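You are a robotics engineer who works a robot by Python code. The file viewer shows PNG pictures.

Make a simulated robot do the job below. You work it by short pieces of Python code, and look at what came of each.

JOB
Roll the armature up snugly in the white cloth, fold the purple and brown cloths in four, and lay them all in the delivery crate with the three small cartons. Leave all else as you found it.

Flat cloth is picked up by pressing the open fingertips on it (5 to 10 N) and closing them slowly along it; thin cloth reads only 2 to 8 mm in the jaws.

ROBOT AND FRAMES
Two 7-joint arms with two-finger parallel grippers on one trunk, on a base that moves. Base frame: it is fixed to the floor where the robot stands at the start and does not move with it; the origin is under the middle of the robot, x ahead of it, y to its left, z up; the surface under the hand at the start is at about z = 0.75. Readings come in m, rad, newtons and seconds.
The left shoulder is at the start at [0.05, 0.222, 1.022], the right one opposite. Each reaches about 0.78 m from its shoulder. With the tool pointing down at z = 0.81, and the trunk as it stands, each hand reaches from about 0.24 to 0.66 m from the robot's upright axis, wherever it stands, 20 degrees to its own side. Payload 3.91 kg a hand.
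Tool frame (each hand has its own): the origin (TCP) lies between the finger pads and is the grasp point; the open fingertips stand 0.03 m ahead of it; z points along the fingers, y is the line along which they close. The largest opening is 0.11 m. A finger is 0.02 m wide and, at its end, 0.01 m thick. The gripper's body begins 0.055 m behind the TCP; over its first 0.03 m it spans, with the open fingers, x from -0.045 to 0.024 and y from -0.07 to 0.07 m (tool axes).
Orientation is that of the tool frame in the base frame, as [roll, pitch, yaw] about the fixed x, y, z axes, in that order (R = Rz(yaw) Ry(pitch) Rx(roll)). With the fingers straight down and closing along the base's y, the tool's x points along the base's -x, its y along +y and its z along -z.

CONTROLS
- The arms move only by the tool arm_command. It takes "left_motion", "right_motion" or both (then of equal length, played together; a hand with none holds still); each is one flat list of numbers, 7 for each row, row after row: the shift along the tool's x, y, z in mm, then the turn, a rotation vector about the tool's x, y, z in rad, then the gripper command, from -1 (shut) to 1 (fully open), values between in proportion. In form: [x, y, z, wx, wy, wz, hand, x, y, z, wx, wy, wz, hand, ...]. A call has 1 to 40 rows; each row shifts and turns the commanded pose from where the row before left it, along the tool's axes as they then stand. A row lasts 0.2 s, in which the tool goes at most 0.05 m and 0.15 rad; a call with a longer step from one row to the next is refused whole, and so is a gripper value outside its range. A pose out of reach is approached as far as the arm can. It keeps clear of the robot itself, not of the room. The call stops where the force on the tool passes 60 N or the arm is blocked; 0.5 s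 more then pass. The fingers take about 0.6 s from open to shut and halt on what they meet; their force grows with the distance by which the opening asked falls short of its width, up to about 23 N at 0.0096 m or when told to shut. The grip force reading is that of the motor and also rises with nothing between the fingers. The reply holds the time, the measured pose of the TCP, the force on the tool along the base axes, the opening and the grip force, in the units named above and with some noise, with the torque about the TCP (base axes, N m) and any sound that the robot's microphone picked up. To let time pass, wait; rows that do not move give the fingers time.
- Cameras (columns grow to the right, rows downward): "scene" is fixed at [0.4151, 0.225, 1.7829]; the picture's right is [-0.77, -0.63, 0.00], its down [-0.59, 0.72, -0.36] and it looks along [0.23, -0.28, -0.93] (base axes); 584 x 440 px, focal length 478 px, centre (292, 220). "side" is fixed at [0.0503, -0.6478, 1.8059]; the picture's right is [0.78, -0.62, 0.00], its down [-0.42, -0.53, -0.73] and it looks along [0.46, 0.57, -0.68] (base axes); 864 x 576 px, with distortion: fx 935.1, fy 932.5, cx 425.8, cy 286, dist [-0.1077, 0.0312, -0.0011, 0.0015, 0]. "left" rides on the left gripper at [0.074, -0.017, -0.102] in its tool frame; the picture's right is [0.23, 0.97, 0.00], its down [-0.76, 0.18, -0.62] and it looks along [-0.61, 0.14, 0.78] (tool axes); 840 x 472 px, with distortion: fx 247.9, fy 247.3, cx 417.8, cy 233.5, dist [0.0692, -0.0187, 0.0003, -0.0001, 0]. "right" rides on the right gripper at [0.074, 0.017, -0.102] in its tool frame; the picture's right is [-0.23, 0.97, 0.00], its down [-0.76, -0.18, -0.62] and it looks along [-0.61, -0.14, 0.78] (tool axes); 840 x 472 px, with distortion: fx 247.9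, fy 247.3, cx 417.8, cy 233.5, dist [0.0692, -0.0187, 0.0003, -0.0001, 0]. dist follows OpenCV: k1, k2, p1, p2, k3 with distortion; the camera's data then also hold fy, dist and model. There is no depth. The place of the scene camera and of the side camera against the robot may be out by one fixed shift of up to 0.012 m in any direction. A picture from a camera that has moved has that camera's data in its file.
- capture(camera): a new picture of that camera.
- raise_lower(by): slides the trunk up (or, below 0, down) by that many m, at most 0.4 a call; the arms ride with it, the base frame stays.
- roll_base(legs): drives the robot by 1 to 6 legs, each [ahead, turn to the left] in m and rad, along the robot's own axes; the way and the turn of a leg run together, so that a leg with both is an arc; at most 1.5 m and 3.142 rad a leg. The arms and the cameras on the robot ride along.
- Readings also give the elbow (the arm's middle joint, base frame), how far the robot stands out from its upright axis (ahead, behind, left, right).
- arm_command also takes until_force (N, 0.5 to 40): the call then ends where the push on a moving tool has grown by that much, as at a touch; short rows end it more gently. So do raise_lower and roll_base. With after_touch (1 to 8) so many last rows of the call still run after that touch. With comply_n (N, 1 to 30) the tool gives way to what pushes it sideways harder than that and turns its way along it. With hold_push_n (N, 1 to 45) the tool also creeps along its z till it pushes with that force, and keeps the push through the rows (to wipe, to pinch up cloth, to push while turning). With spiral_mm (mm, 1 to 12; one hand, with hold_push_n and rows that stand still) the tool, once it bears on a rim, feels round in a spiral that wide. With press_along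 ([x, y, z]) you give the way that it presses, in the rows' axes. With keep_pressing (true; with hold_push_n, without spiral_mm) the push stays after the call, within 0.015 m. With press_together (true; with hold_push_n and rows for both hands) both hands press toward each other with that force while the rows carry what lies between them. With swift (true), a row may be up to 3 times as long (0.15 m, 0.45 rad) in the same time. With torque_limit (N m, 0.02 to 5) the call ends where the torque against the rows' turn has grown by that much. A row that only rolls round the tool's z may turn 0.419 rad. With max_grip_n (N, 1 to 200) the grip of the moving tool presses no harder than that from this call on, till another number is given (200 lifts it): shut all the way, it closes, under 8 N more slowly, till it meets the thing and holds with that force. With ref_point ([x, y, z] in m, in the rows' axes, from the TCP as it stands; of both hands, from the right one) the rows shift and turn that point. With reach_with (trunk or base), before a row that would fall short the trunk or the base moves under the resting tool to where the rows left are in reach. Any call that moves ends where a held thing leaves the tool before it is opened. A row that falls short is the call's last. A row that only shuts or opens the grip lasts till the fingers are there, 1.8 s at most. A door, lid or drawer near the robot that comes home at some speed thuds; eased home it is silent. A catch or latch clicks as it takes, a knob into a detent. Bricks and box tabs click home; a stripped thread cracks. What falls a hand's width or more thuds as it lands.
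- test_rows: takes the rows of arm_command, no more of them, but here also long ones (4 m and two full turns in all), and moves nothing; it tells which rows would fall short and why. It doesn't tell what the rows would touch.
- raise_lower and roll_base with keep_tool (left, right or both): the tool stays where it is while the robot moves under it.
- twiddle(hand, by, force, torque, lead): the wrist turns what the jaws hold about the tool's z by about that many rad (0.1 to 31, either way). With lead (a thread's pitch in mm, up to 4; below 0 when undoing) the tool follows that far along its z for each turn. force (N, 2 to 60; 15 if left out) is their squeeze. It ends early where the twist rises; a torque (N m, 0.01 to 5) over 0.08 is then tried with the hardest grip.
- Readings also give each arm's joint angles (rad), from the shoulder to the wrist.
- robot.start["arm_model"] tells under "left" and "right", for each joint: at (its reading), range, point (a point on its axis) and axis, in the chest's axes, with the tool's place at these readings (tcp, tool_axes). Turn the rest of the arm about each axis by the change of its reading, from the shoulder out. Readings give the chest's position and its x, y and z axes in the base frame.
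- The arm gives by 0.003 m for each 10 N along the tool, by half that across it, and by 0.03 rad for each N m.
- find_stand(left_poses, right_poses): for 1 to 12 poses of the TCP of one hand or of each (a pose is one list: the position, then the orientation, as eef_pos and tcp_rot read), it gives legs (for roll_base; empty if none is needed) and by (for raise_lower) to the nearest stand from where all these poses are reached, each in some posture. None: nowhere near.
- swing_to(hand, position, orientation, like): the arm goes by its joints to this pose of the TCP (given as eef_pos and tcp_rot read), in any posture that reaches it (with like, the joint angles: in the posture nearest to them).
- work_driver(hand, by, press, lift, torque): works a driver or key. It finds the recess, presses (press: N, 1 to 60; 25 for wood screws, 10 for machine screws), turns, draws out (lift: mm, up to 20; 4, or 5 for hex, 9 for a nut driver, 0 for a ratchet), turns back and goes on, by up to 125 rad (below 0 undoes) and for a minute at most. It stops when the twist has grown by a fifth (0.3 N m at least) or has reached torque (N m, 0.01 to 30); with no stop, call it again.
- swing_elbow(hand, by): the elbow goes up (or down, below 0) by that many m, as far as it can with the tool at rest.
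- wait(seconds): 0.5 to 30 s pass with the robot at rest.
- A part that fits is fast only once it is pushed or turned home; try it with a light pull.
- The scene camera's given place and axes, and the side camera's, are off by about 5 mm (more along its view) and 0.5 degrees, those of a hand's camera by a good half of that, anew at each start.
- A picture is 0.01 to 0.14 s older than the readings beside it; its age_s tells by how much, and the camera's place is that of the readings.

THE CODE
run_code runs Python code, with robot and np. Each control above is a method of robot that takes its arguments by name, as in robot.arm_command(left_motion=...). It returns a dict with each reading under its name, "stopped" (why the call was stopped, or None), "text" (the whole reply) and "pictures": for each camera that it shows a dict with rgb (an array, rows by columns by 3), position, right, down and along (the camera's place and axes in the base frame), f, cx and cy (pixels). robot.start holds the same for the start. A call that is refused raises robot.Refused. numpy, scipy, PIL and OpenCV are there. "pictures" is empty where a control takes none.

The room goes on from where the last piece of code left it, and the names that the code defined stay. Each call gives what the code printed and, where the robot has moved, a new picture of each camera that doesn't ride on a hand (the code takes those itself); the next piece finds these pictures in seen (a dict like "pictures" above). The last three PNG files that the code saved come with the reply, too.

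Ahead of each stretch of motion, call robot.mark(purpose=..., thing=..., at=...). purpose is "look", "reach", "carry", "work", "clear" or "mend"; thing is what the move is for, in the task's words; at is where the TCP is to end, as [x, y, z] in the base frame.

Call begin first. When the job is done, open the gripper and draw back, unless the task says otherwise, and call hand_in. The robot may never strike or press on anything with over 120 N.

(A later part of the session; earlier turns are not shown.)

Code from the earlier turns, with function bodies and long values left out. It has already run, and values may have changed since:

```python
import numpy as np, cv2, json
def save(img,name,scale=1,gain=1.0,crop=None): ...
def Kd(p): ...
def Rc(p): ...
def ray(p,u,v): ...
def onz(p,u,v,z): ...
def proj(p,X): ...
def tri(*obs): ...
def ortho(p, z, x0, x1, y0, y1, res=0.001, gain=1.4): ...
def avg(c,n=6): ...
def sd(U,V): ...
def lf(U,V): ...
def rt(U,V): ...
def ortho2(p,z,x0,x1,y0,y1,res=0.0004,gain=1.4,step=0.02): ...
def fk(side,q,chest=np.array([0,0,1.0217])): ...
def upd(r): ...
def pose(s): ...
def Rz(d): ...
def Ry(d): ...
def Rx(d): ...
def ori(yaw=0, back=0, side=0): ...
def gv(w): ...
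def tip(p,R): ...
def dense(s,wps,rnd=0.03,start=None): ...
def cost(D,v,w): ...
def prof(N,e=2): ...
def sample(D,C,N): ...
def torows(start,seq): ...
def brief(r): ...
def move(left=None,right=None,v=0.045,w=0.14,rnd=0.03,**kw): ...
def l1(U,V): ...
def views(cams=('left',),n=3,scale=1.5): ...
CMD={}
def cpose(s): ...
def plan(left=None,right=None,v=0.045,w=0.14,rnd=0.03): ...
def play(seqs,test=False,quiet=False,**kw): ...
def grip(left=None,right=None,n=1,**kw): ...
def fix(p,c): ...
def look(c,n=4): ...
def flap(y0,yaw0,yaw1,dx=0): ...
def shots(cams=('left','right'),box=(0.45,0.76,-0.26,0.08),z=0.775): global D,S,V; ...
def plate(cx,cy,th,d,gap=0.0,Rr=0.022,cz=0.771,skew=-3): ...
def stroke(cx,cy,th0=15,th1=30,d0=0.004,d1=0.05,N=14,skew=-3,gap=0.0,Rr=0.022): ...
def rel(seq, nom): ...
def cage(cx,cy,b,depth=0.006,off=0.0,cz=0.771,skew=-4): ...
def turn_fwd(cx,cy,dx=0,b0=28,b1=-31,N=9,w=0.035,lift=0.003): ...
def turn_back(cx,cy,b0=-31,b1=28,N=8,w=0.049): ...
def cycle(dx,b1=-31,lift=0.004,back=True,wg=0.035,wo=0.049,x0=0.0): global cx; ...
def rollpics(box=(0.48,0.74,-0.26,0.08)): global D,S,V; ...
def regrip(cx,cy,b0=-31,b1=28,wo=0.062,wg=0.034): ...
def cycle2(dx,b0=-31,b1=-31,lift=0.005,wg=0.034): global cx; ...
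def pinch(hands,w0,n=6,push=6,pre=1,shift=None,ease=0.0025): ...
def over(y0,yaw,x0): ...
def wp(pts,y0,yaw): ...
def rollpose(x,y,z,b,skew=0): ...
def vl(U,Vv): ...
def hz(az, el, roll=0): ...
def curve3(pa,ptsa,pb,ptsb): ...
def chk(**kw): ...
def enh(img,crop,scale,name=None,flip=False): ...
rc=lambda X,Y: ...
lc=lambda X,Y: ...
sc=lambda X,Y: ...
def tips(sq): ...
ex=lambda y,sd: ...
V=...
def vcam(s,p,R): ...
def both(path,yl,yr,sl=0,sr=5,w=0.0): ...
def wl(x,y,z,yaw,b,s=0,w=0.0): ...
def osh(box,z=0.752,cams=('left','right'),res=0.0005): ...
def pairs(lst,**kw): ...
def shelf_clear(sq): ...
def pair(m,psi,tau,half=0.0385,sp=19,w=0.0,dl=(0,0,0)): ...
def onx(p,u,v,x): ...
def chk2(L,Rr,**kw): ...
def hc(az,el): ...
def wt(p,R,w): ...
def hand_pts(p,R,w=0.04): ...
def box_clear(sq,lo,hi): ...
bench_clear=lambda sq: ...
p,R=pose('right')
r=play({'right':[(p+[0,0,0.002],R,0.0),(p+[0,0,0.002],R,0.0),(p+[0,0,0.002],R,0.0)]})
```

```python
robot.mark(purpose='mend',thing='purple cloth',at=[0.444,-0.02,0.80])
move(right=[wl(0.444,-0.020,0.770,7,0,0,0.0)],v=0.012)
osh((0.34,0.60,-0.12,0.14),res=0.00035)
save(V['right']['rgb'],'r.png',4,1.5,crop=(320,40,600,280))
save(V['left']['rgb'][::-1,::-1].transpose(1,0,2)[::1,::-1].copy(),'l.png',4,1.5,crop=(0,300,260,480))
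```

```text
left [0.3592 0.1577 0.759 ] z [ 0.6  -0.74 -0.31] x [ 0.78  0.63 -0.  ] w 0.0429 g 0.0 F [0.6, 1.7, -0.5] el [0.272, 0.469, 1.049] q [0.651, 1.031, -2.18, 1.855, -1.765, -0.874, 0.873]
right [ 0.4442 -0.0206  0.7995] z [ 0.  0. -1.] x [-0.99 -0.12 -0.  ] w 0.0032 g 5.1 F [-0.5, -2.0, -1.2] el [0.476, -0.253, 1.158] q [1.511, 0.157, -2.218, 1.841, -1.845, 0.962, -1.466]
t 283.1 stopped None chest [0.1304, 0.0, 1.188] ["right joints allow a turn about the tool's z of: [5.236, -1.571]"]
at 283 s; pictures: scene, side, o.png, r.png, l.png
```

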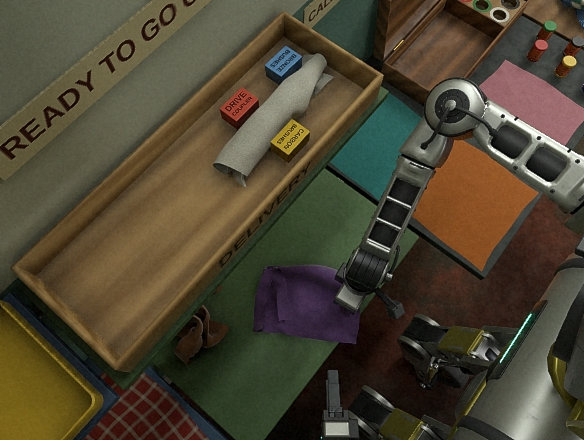

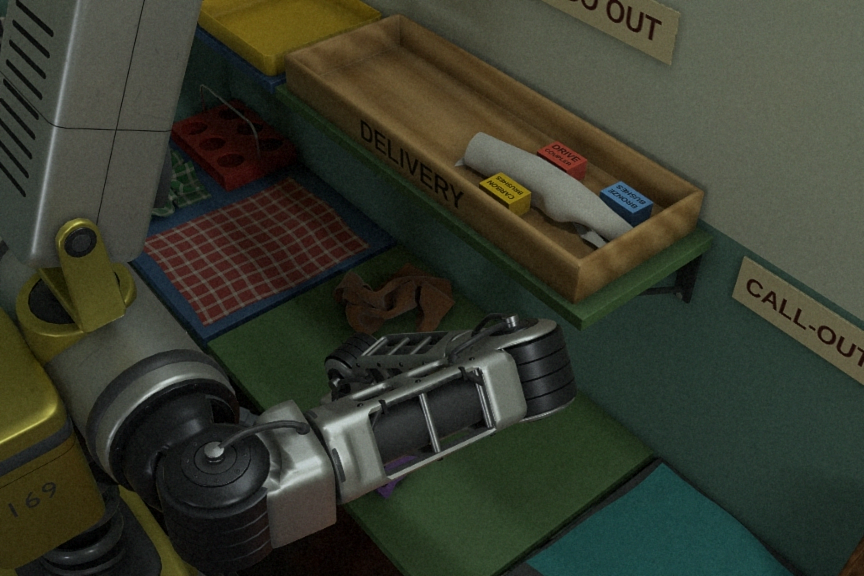

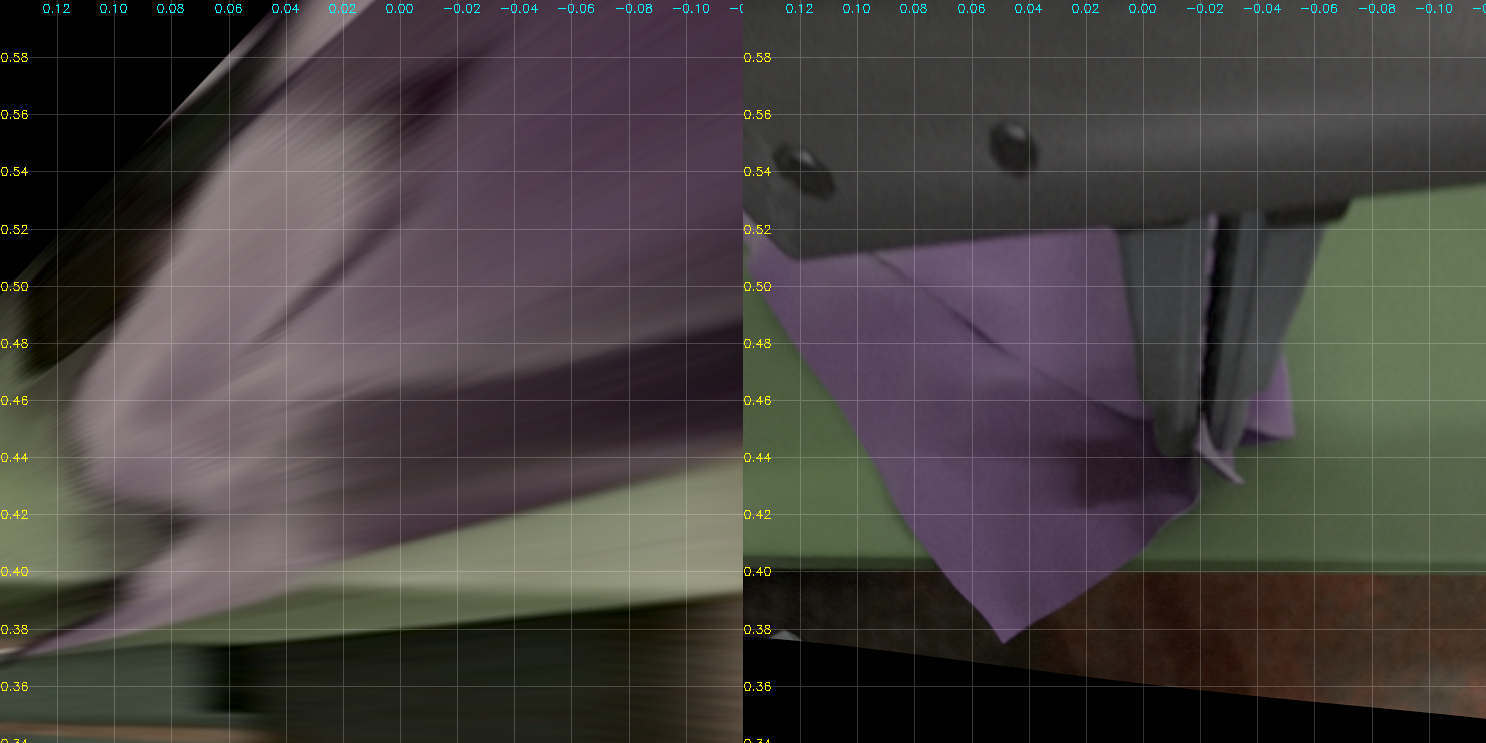

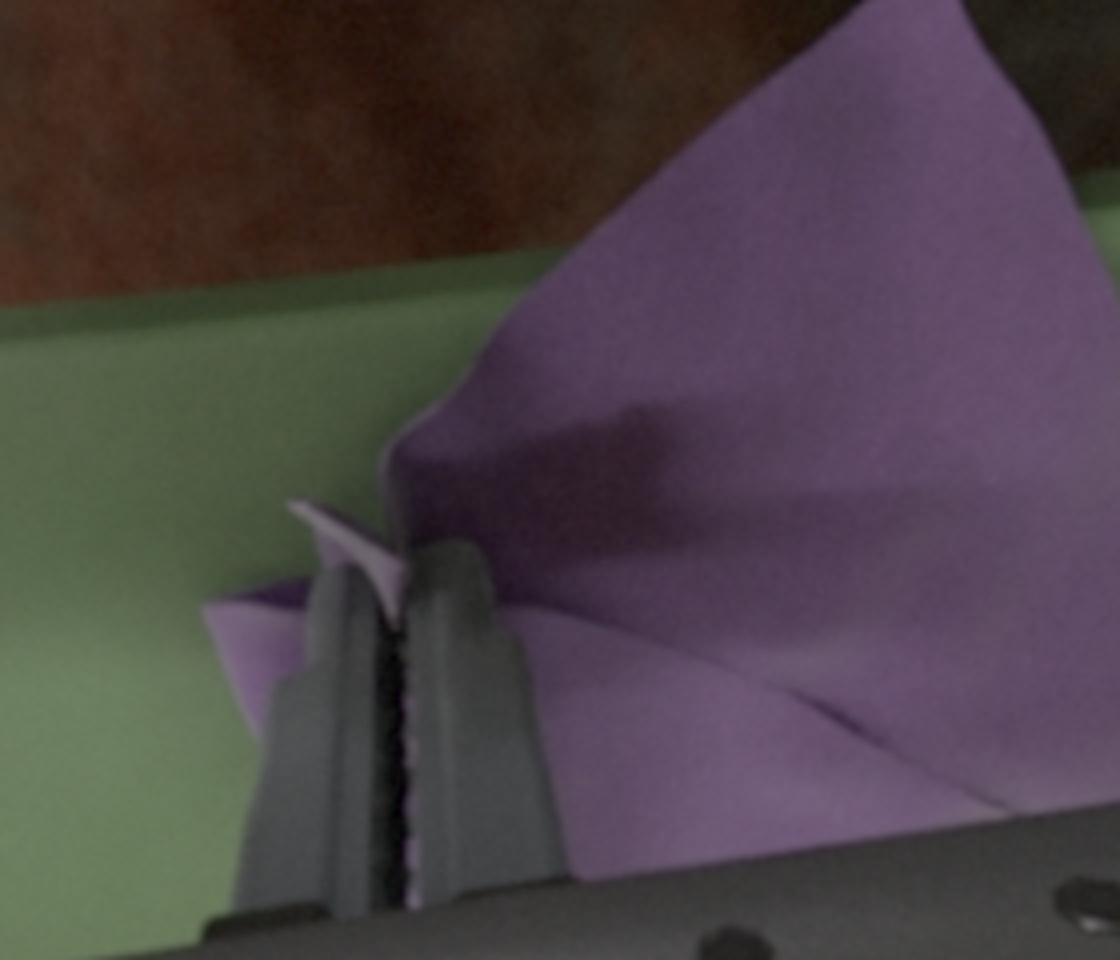

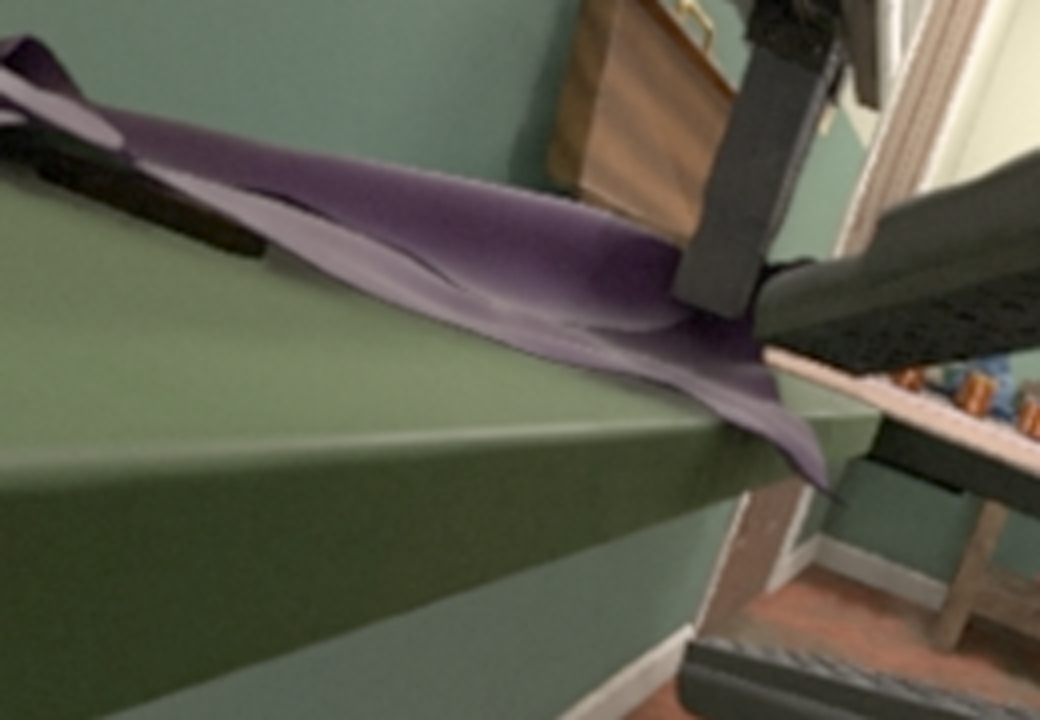

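```python
print('B',tri((V['right'],320+930/4,40-18/4),(V['left'],840-1-(300+505/4),471-(471-260+ (260-845/4)))) if False else '')
lv=V['left'];save(lv['rgb'],'l.png',6,1.5,crop=(370,120,500,260))
for az,el in[(-60,20),(-66,20),(-72,20),(-66,25),(-75,15)]:
    Rf=hc(az,el);f=np.array([0.389,0.030,0.745])
    La=[wt((0.380,0.085,0.747),Rf,0.044),wt(f,Rf,0.044)]
    print(az,el,bench_clear(plan(left=La)),chk(left=La)[:220])
```

```text
B 
-60 20 {'left': 0.003} 5 rows: every row is in reach
-66 20 {'left': 0.001} 5 rows: every row is in reach
-72 20 {'left': 0.001} 6 rows: every row is in reach
-66 25 {'left': 0.013} 5 rows: every row is in reach
-75 15 {'left': -0.01} 6 rows: every row is in reach
at 283 s; pictures: scene, side, l.png
```

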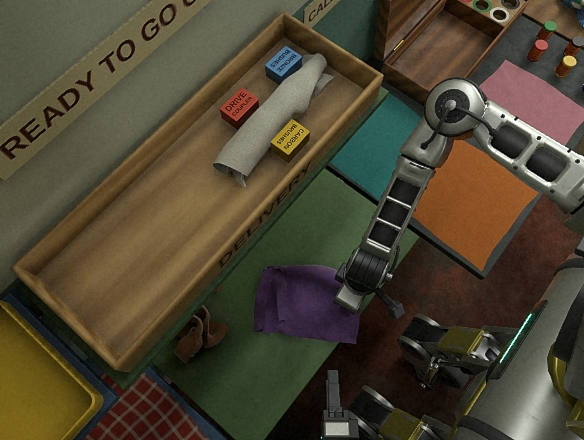

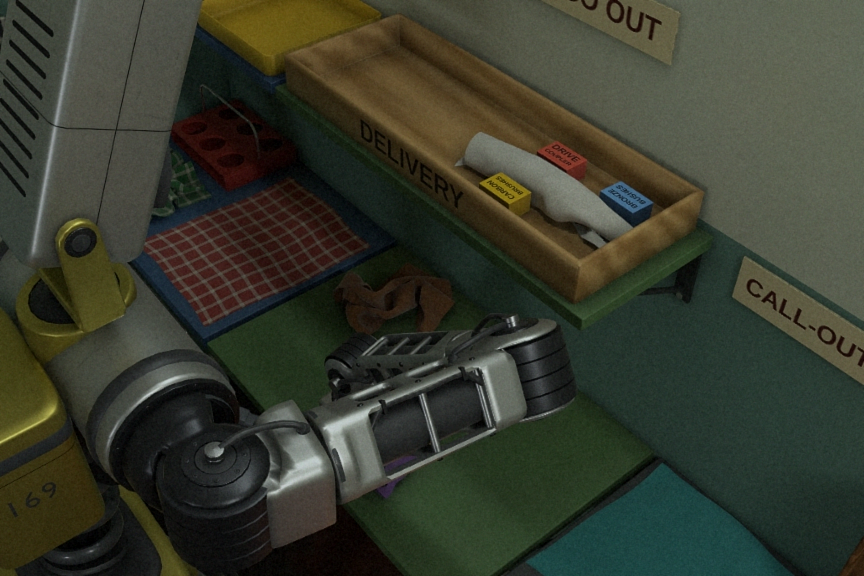

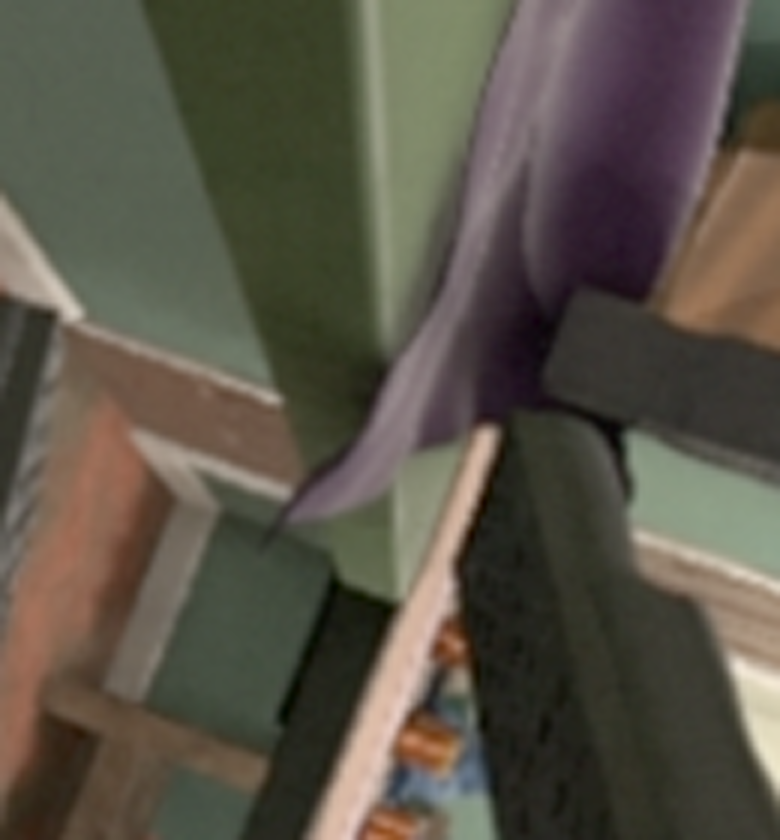

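```python
uv=proj(V['right'],[0.375,0.049,0.752])[0];print(tri((V['right'],*uv),(V['left'],413.3,211.7)))
Rf=hc(-60,22)
La=[wt((0.374,0.085,0.748),Rf,0.044),wt((0.378,0.05,0.747),Rf,0.044),wt((0.389,0.029,0.747),Rf,0.044)]
sq=plan(left=La,v=0.022,rnd=0.01);t=play(sq,test=True);print(bench_clear(sq))
if 'every row' in t['text']:
    robot.mark(purpose='mend',thing='purple cloth',at=[float(x) for x in La[-1][0]])
    play(sq)
    V=views(('left','right'),3);S=look('scene')
    save(V['right']['rgb'],'r.png',4,1.5,crop=(380,0,660,260));save(V['left']['rgb'],'l.png',5,1.5,crop=(330,100,530,280))
```

```text
(array([0.375 , 0.0542, 0.739 ]), [0.0005, 0.0005])
7 rows: every row is in reach
{'left': 0.009}
left [0.3745 0.0533 0.7566] z [ 0.47 -0.8  -0.37] x [ 0.86  0.5  -0.  ] w 0.0429 g 0.0 F [0.7, 1.6, -2.3] el [0.31, 0.426, 1.012] q [0.681, 0.812, -2.073, 1.892, -1.431, -0.628, 0.552]
right [ 0.4442 -0.0207  0.7992] z [ 0.  0. -1.] x [-0.99 -0.12 -0.  ] w 0.0032 g 5.9 F [-0.8, -1.8, -1.2] el [0.476, -0.253, 1.158] q [1.511, 0.157, -2.218, 1.843, -1.845, 0.962, -1.466]
t 284.9 stopped None chest [0.1304, 0.0, 1.1876] ["left joints allow a turn about the tool's z of: [3.316, -1.222]"]
at 285 s; pictures: scene, side, r.png, l.png
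```

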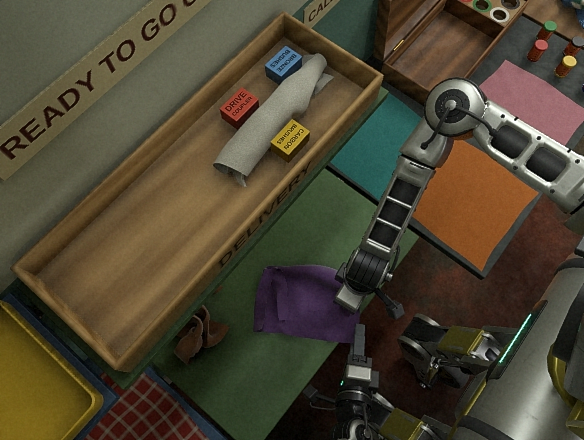

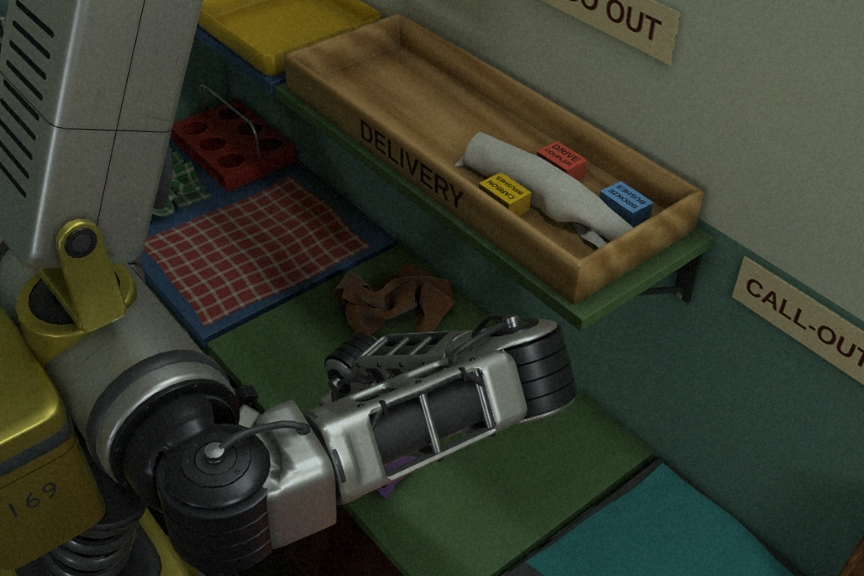

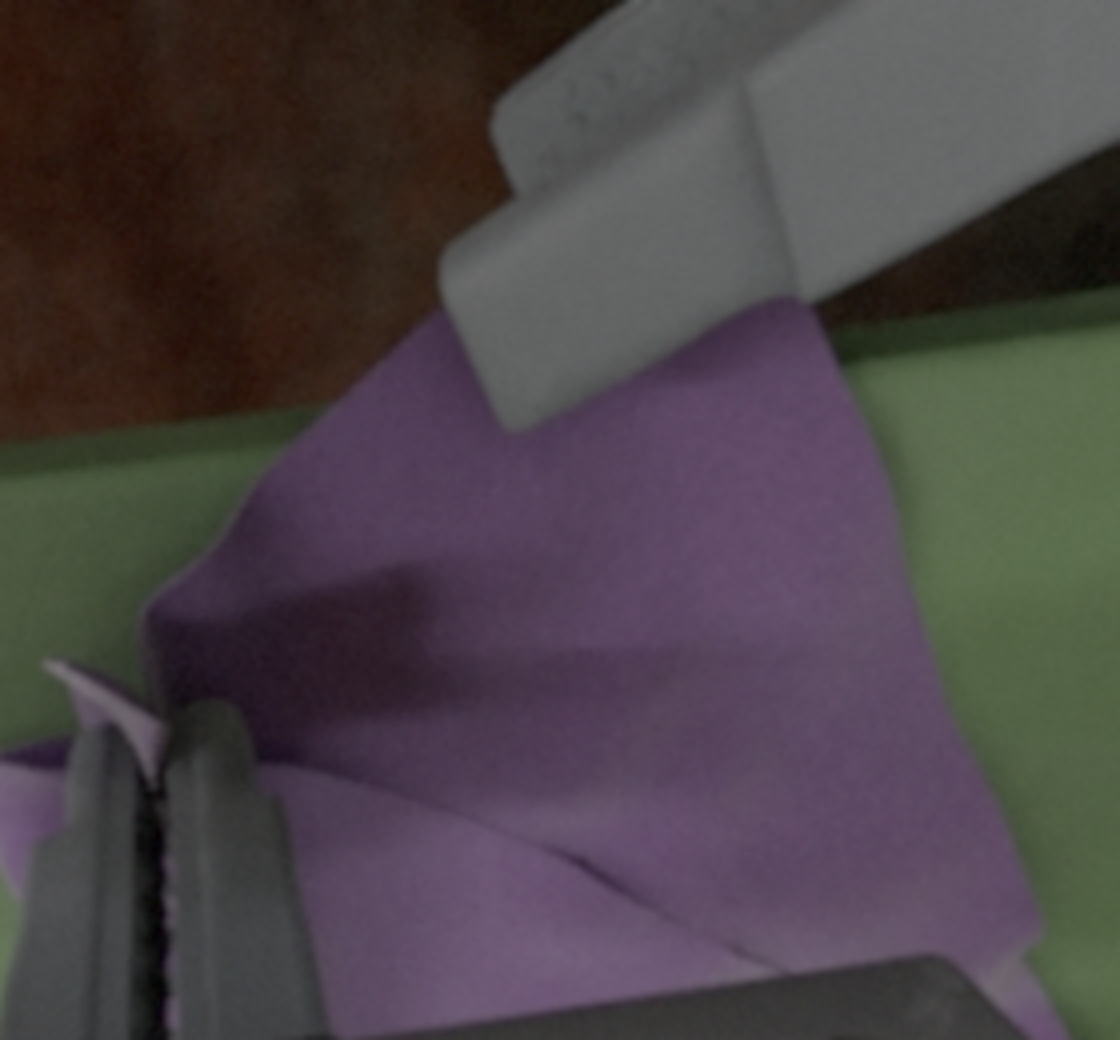

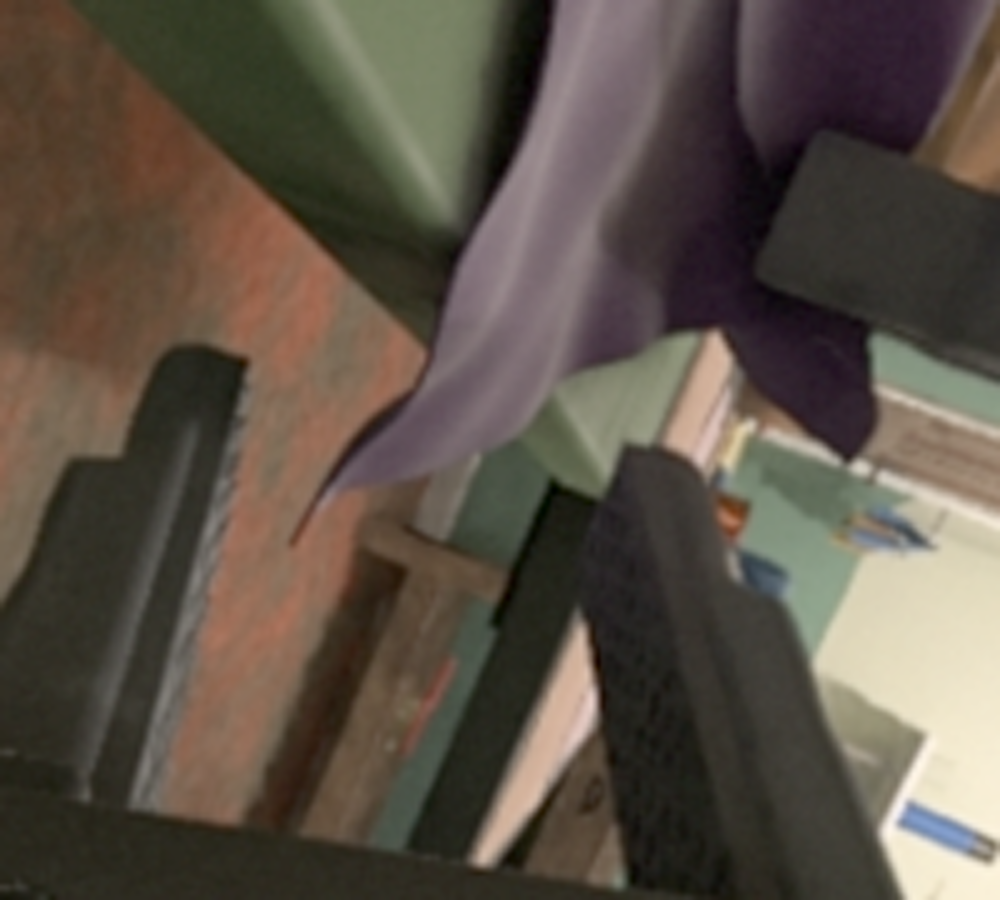

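```python
robot.mark(purpose='mend',thing='purple cloth',at=[0.375,0.115,0.768])
r=play({'left':[wt((0.389,0.029,0.750),Rf,0.025),wt((0.389,0.029,0.754),Rf,0.008),wt((0.389,0.029,0.755),Rf,0.0),wt((0.389,0.029,0.755),Rf,0.0),wt((0.389,0.029,0.755),Rf,0.0)]})
if r['left_gripper_force']>15:
    move(left=[wt((0.388,0.092,0.757),hc(-58,22),0.0)],v=0.012)
osh((0.34,0.60,-0.10,0.16),res=0.00035)
save(V['right']['rgb'],'r.png',3,1.5,crop=(320,0,740,290))
```

```text
left [0.3743 0.0532 0.7641] z [ 0.47 -0.8  -0.38] x [ 0.86  0.5  -0.  ] w 0.0017 g 22.9 F [-0.6, 1.2, -4.1] el [0.309, 0.429, 1.016] q [0.688, 0.827, -2.07, 1.923, -1.408, -0.62, 0.522]
right [ 0.4441 -0.0207  0.7992] z [ 0.  0. -1.] x [-0.99 -0.12 -0.  ] w 0.0032 g 5.4 F [-0.8, -1.8, -1.2] el [0.476, -0.253, 1.158] q [1.511, 0.157, -2.218, 1.843, -1.845, 0.962, -1.466]
t 286.3 stopped None chest [0.1304, 0.0, 1.1876] ["left joints allow a turn about the tool's z of: [3.316, -1.222]"]
left [0.3724 0.1154 0.7658] z [ 0.49 -0.79 -0.37] x [ 0.85  0.53 -0.  ] w 0.0017 g 22.6 F [-0.7, 0.5, -2.1] el [0.288, 0.462, 1.047] q [0.714, 0.995, -2.119, 1.927, -1.663, -0.641, 0.768]
right [ 0.4442 -0.0208  0.7992] z [ 0.  0. -1.] x [-0.99 -0.12 -0.  ] w 0.0023 g 3.6 F [-0.2, -2.3, -2.1] el [0.476, -0.253, 1.158] q [1.511, 0.157, -2.218, 1.843, -1.845, 0.962, -1.466]
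t 288.2 stopped None chest [0.1304, 0.0, 1.1876] ["left joints allow a turn about the tool's z of: [3.142, -1.92]"]
at 288 s; pictures: scene, side, a.png, o.png, r.png
```

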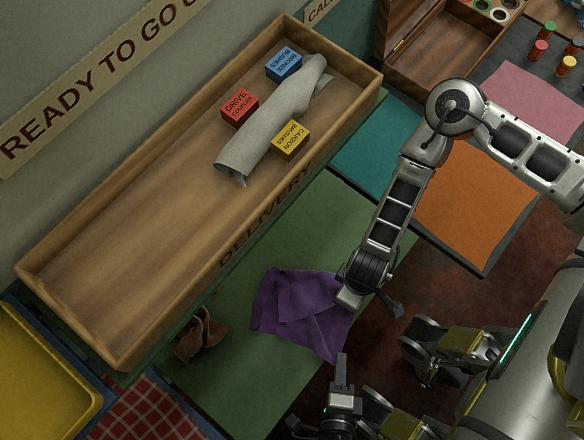

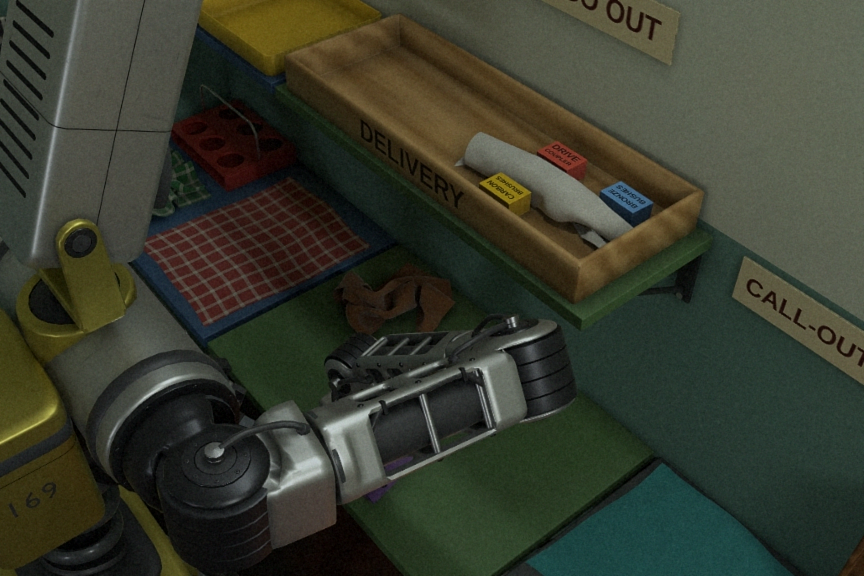

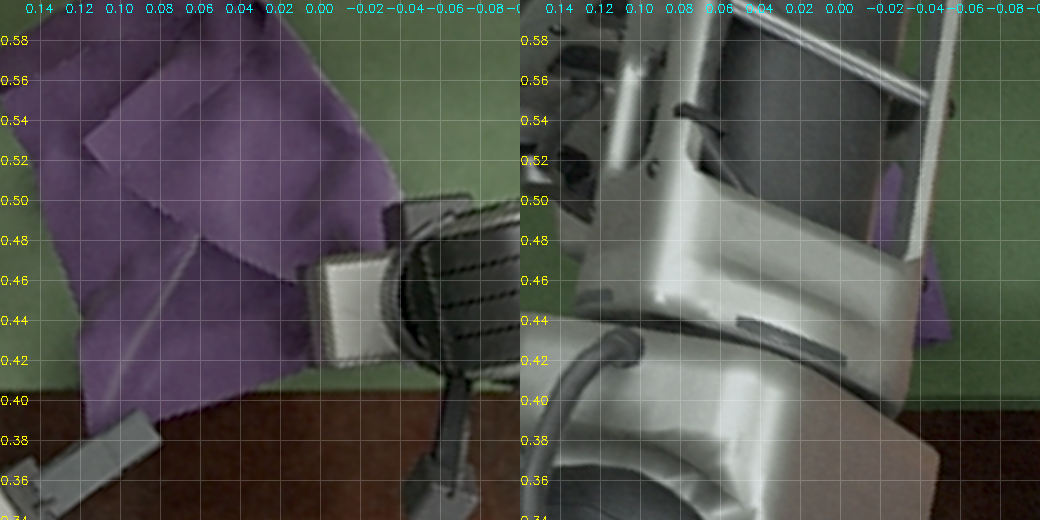

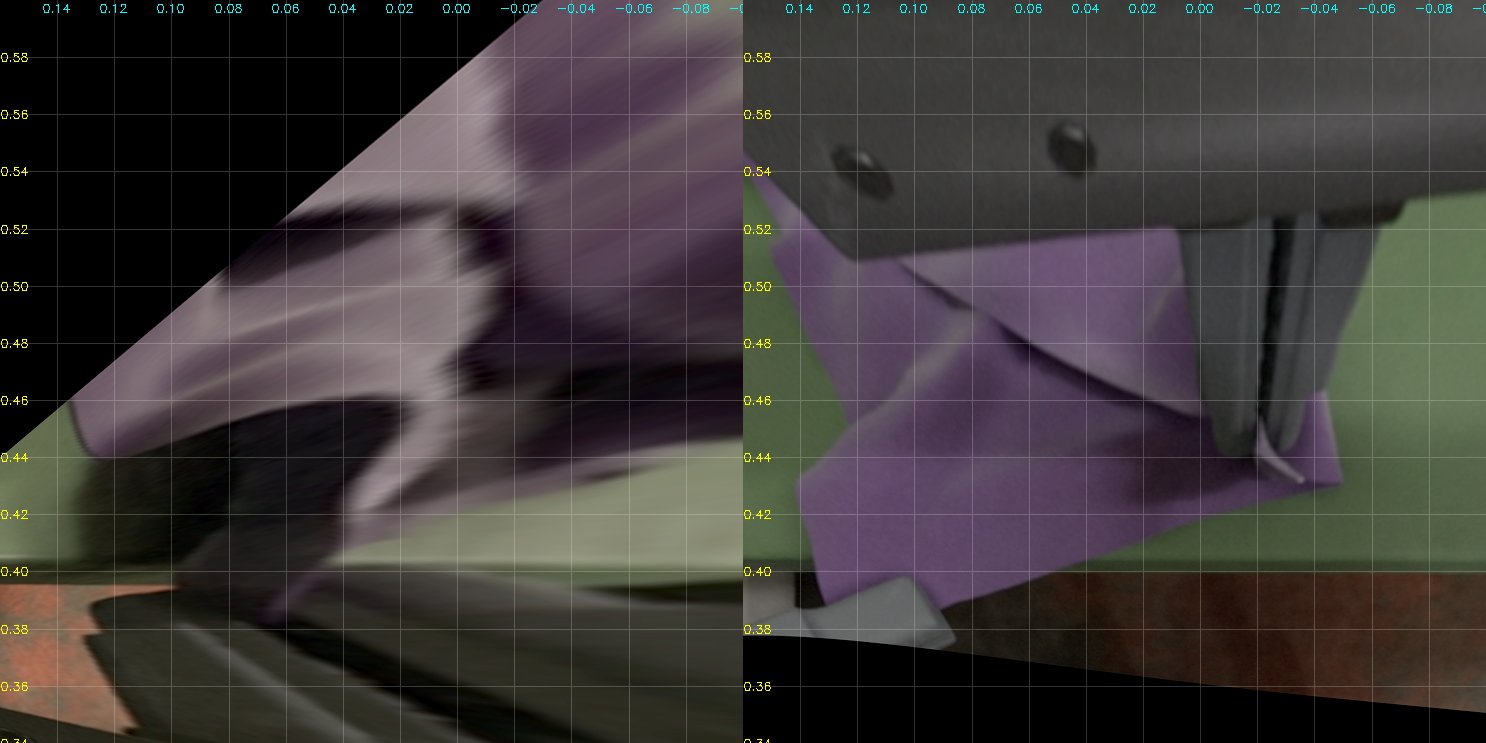

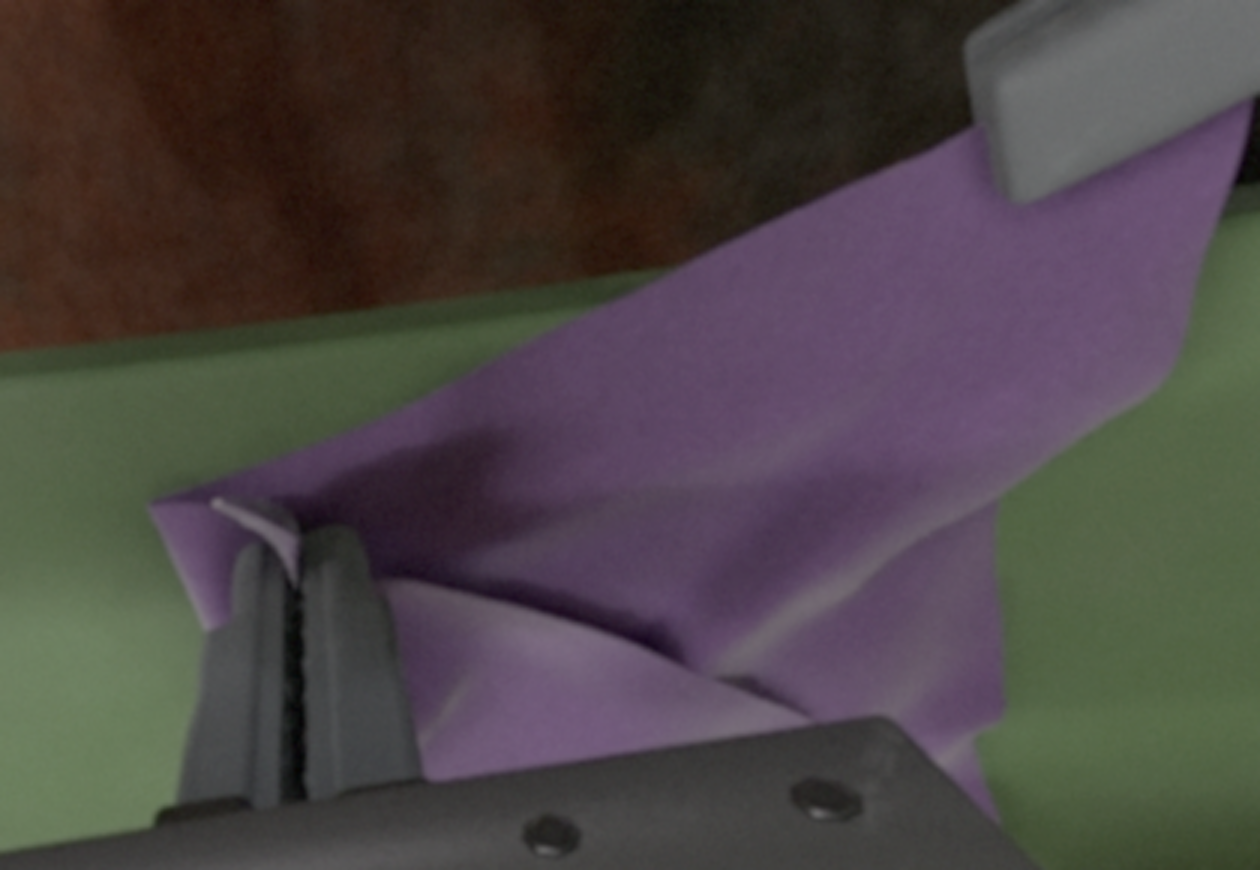

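```python
Rf=hc(-55,22)
sqa={'left':[wt((0.388,0.092,0.752),hc(-58,22),0.02),wt((0.388,0.092,0.747),hc(-58,22),0.044),wt((0.387,0.094,0.745),hc(-58,22),0.044)]}
La=[wt((0.376,0.125,0.745),hc(-56,22),0.044),wt((0.372,0.15,0.746),Rf,0.044)]
Ra=[wl(0.432,0.02,0.785,-5,0,0,0.0),wl(0.414,0.07,0.78,-20,0,0,0.0),wl(0.409,0.086,0.760,-26,0,0,0.0)]
sq=plan(left=La,right=Ra,v=0.02,rnd=0.015);t=play(sq,test=True);print(bench_clear(sq))
if 'every row' in t['text']:
    robot.mark(purpose='mend',thing='purple cloth',at=[float(x) for x in Ra[-1][0]])
    play(sqa,quiet=True)
    move(left=La,right=Ra,v=0.02,rnd=0.015)
    osh((0.34,0.60,-0.08,0.18),res=0.00035)
    save(V['right']['rgb'],'r.png',3,1.5,crop=(200,0,620,290))
```

```text
8 rows: every row is in reach
{'left': 0.02, 'right': 0.091}
left [0.3558 0.1733 0.7552] z [ 0.53 -0.76 -0.37] x [ 0.82  0.58 -0.  ] w 0.0441 g 0.0 F [0.0, 0.2, -1.0] el [0.263, 0.481, 1.064] q [0.663, 1.107, -2.147, 1.864, -1.861, -0.742, 0.948]
right [0.4088 0.0857 0.7895] z [ 0.    0.01 -1.  ] x [-0.9   0.44 -0.  ] w 0.0023 g 3.5 F [-0.1, -0.8, -0.7] el [0.464, -0.164, 1.116] q [1.356, -0.14, -2.098, 1.607, -1.836, 1.091, -0.812]
t 291.1 stopped None chest [0.1305, 0.0001, 1.188] ["left joints allow a turn about the tool's z of: [4.538, -2.094]", "right joints allow a turn about the tool's z of: [4.363, -2.094]"]
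at 291 s; pictures: scene, side, a.png, o.png, r.png
```

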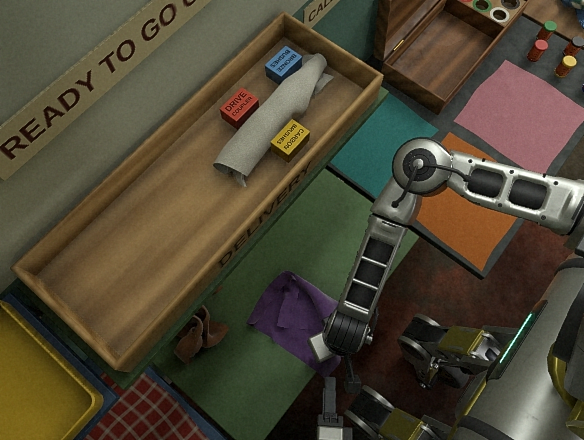

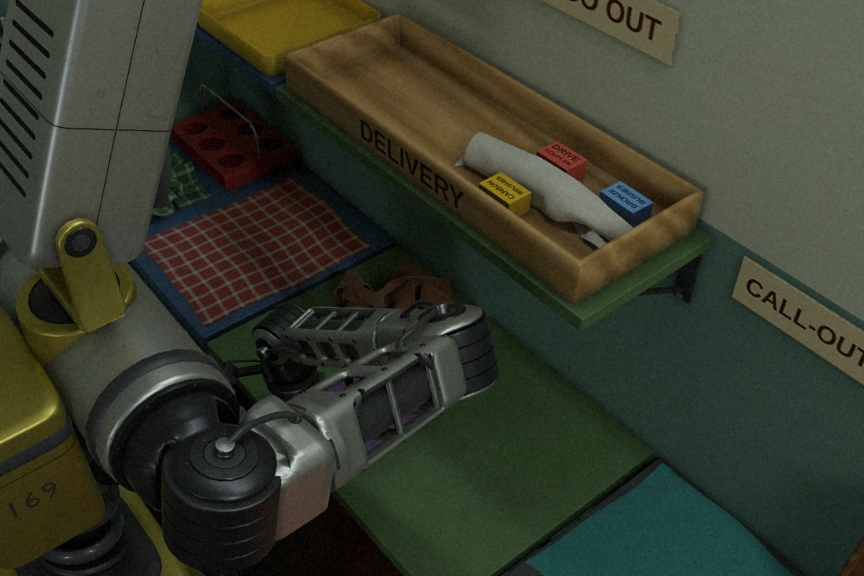

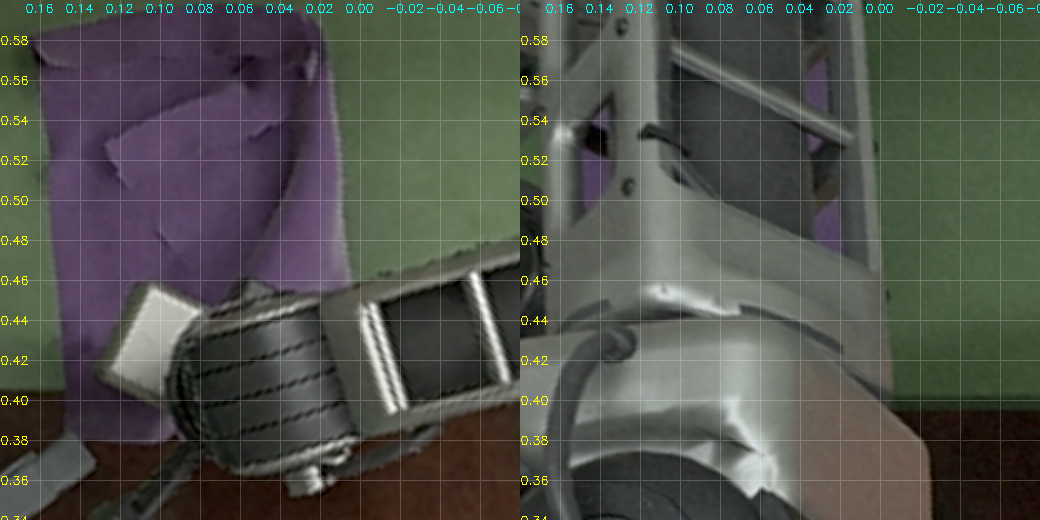

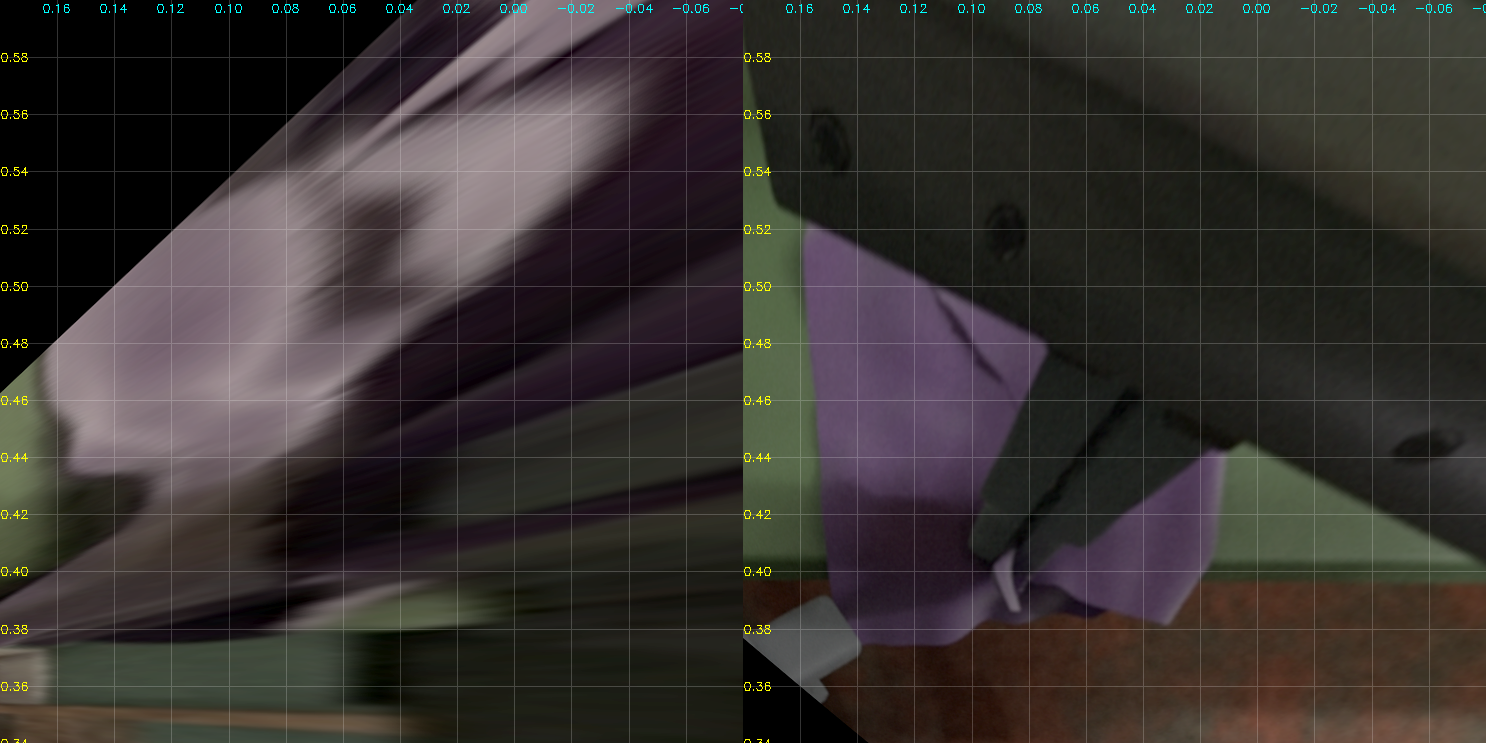

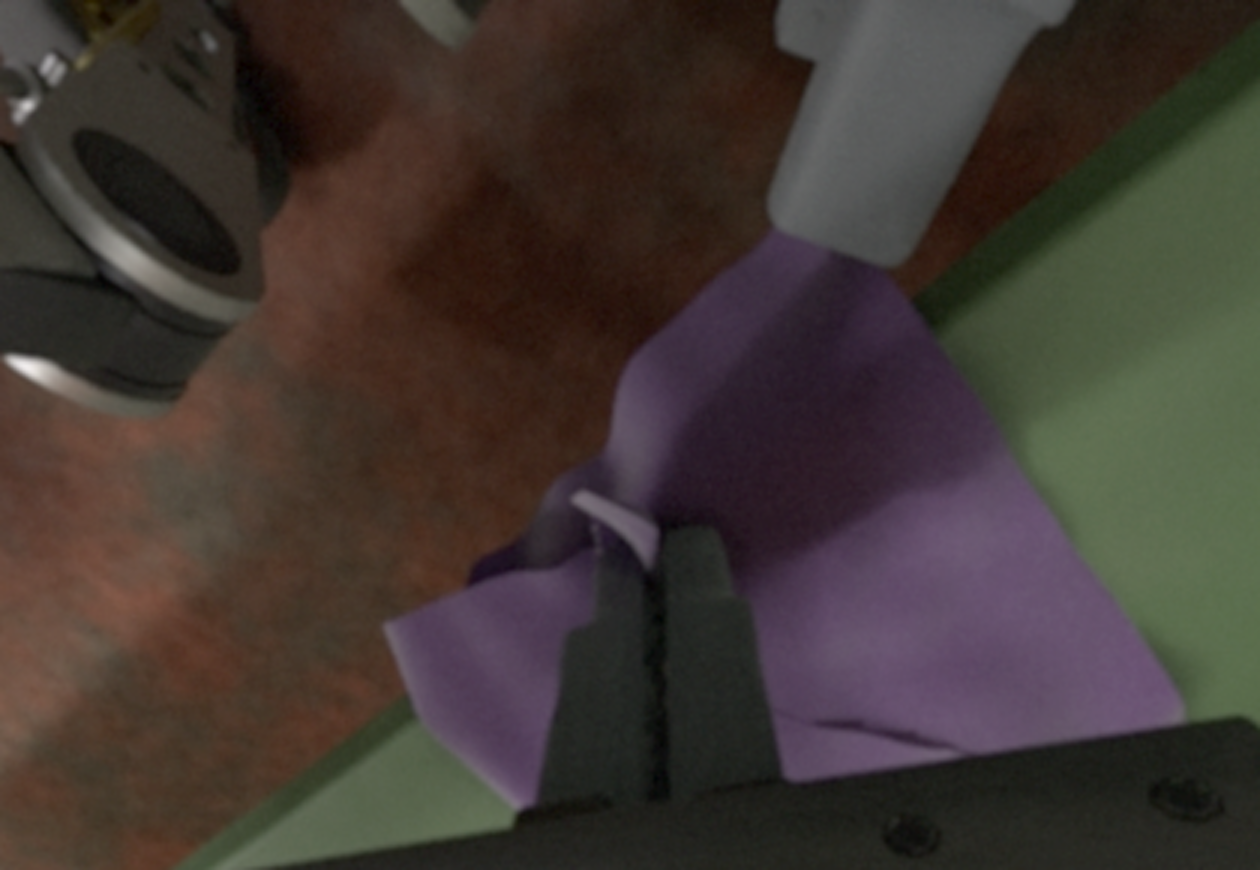

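```python
Ra=[wl(0.412,0.05,0.795,-28,0,0,0.0),wl(0.412,0.012,0.838,-32,0,0,0.0),wl(0.408,0.05,0.838,-36,0,0,0.0),wl(0.403,0.082,0.808,-40,0,0,0.0)]
sq=plan(right=Ra,v=0.02,rnd=0.012);t=play(sq,test=True)
if 'every row' in t['text']:
    robot.mark(purpose='mend',thing='purple cloth',at=[float(x) for x in Ra[-1][0]])
    play(sq)
    osh((0.34,0.60,-0.08,0.18),res=0.00035)
    save(V['right']['rgb'],'r.png',3,1.5,crop=(200,0,620,290))
```

```text
11 rows: every row is in reach
left [0.3559 0.1729 0.7553] z [ 0.53 -0.76 -0.37] x [ 0.82  0.58 -0.  ] w 0.0441 g 0.2 F [0.2, -1.2, -1.5] el [0.263, 0.481, 1.064] q [0.663, 1.105, -2.147, 1.864, -1.861, -0.742, 0.946]
right [0.4028 0.0819 0.8372] z [-0.  0. -1.] x [-0.77  0.64  0.  ] w 0.0023 g 3.3 F [-2.2, 0.0, -2.9] el [0.471, -0.173, 1.145] q [1.452, -0.105, -2.019, 1.733, -1.772, 1.162, -0.538]
t 293.8 stopped None chest [0.1304, 0.0001, 1.1881] ["right joints allow a turn about the tool's z of: [4.189, -2.443]"]
at 294 s; pictures: scene, side, a.png, o.png, r.png
```

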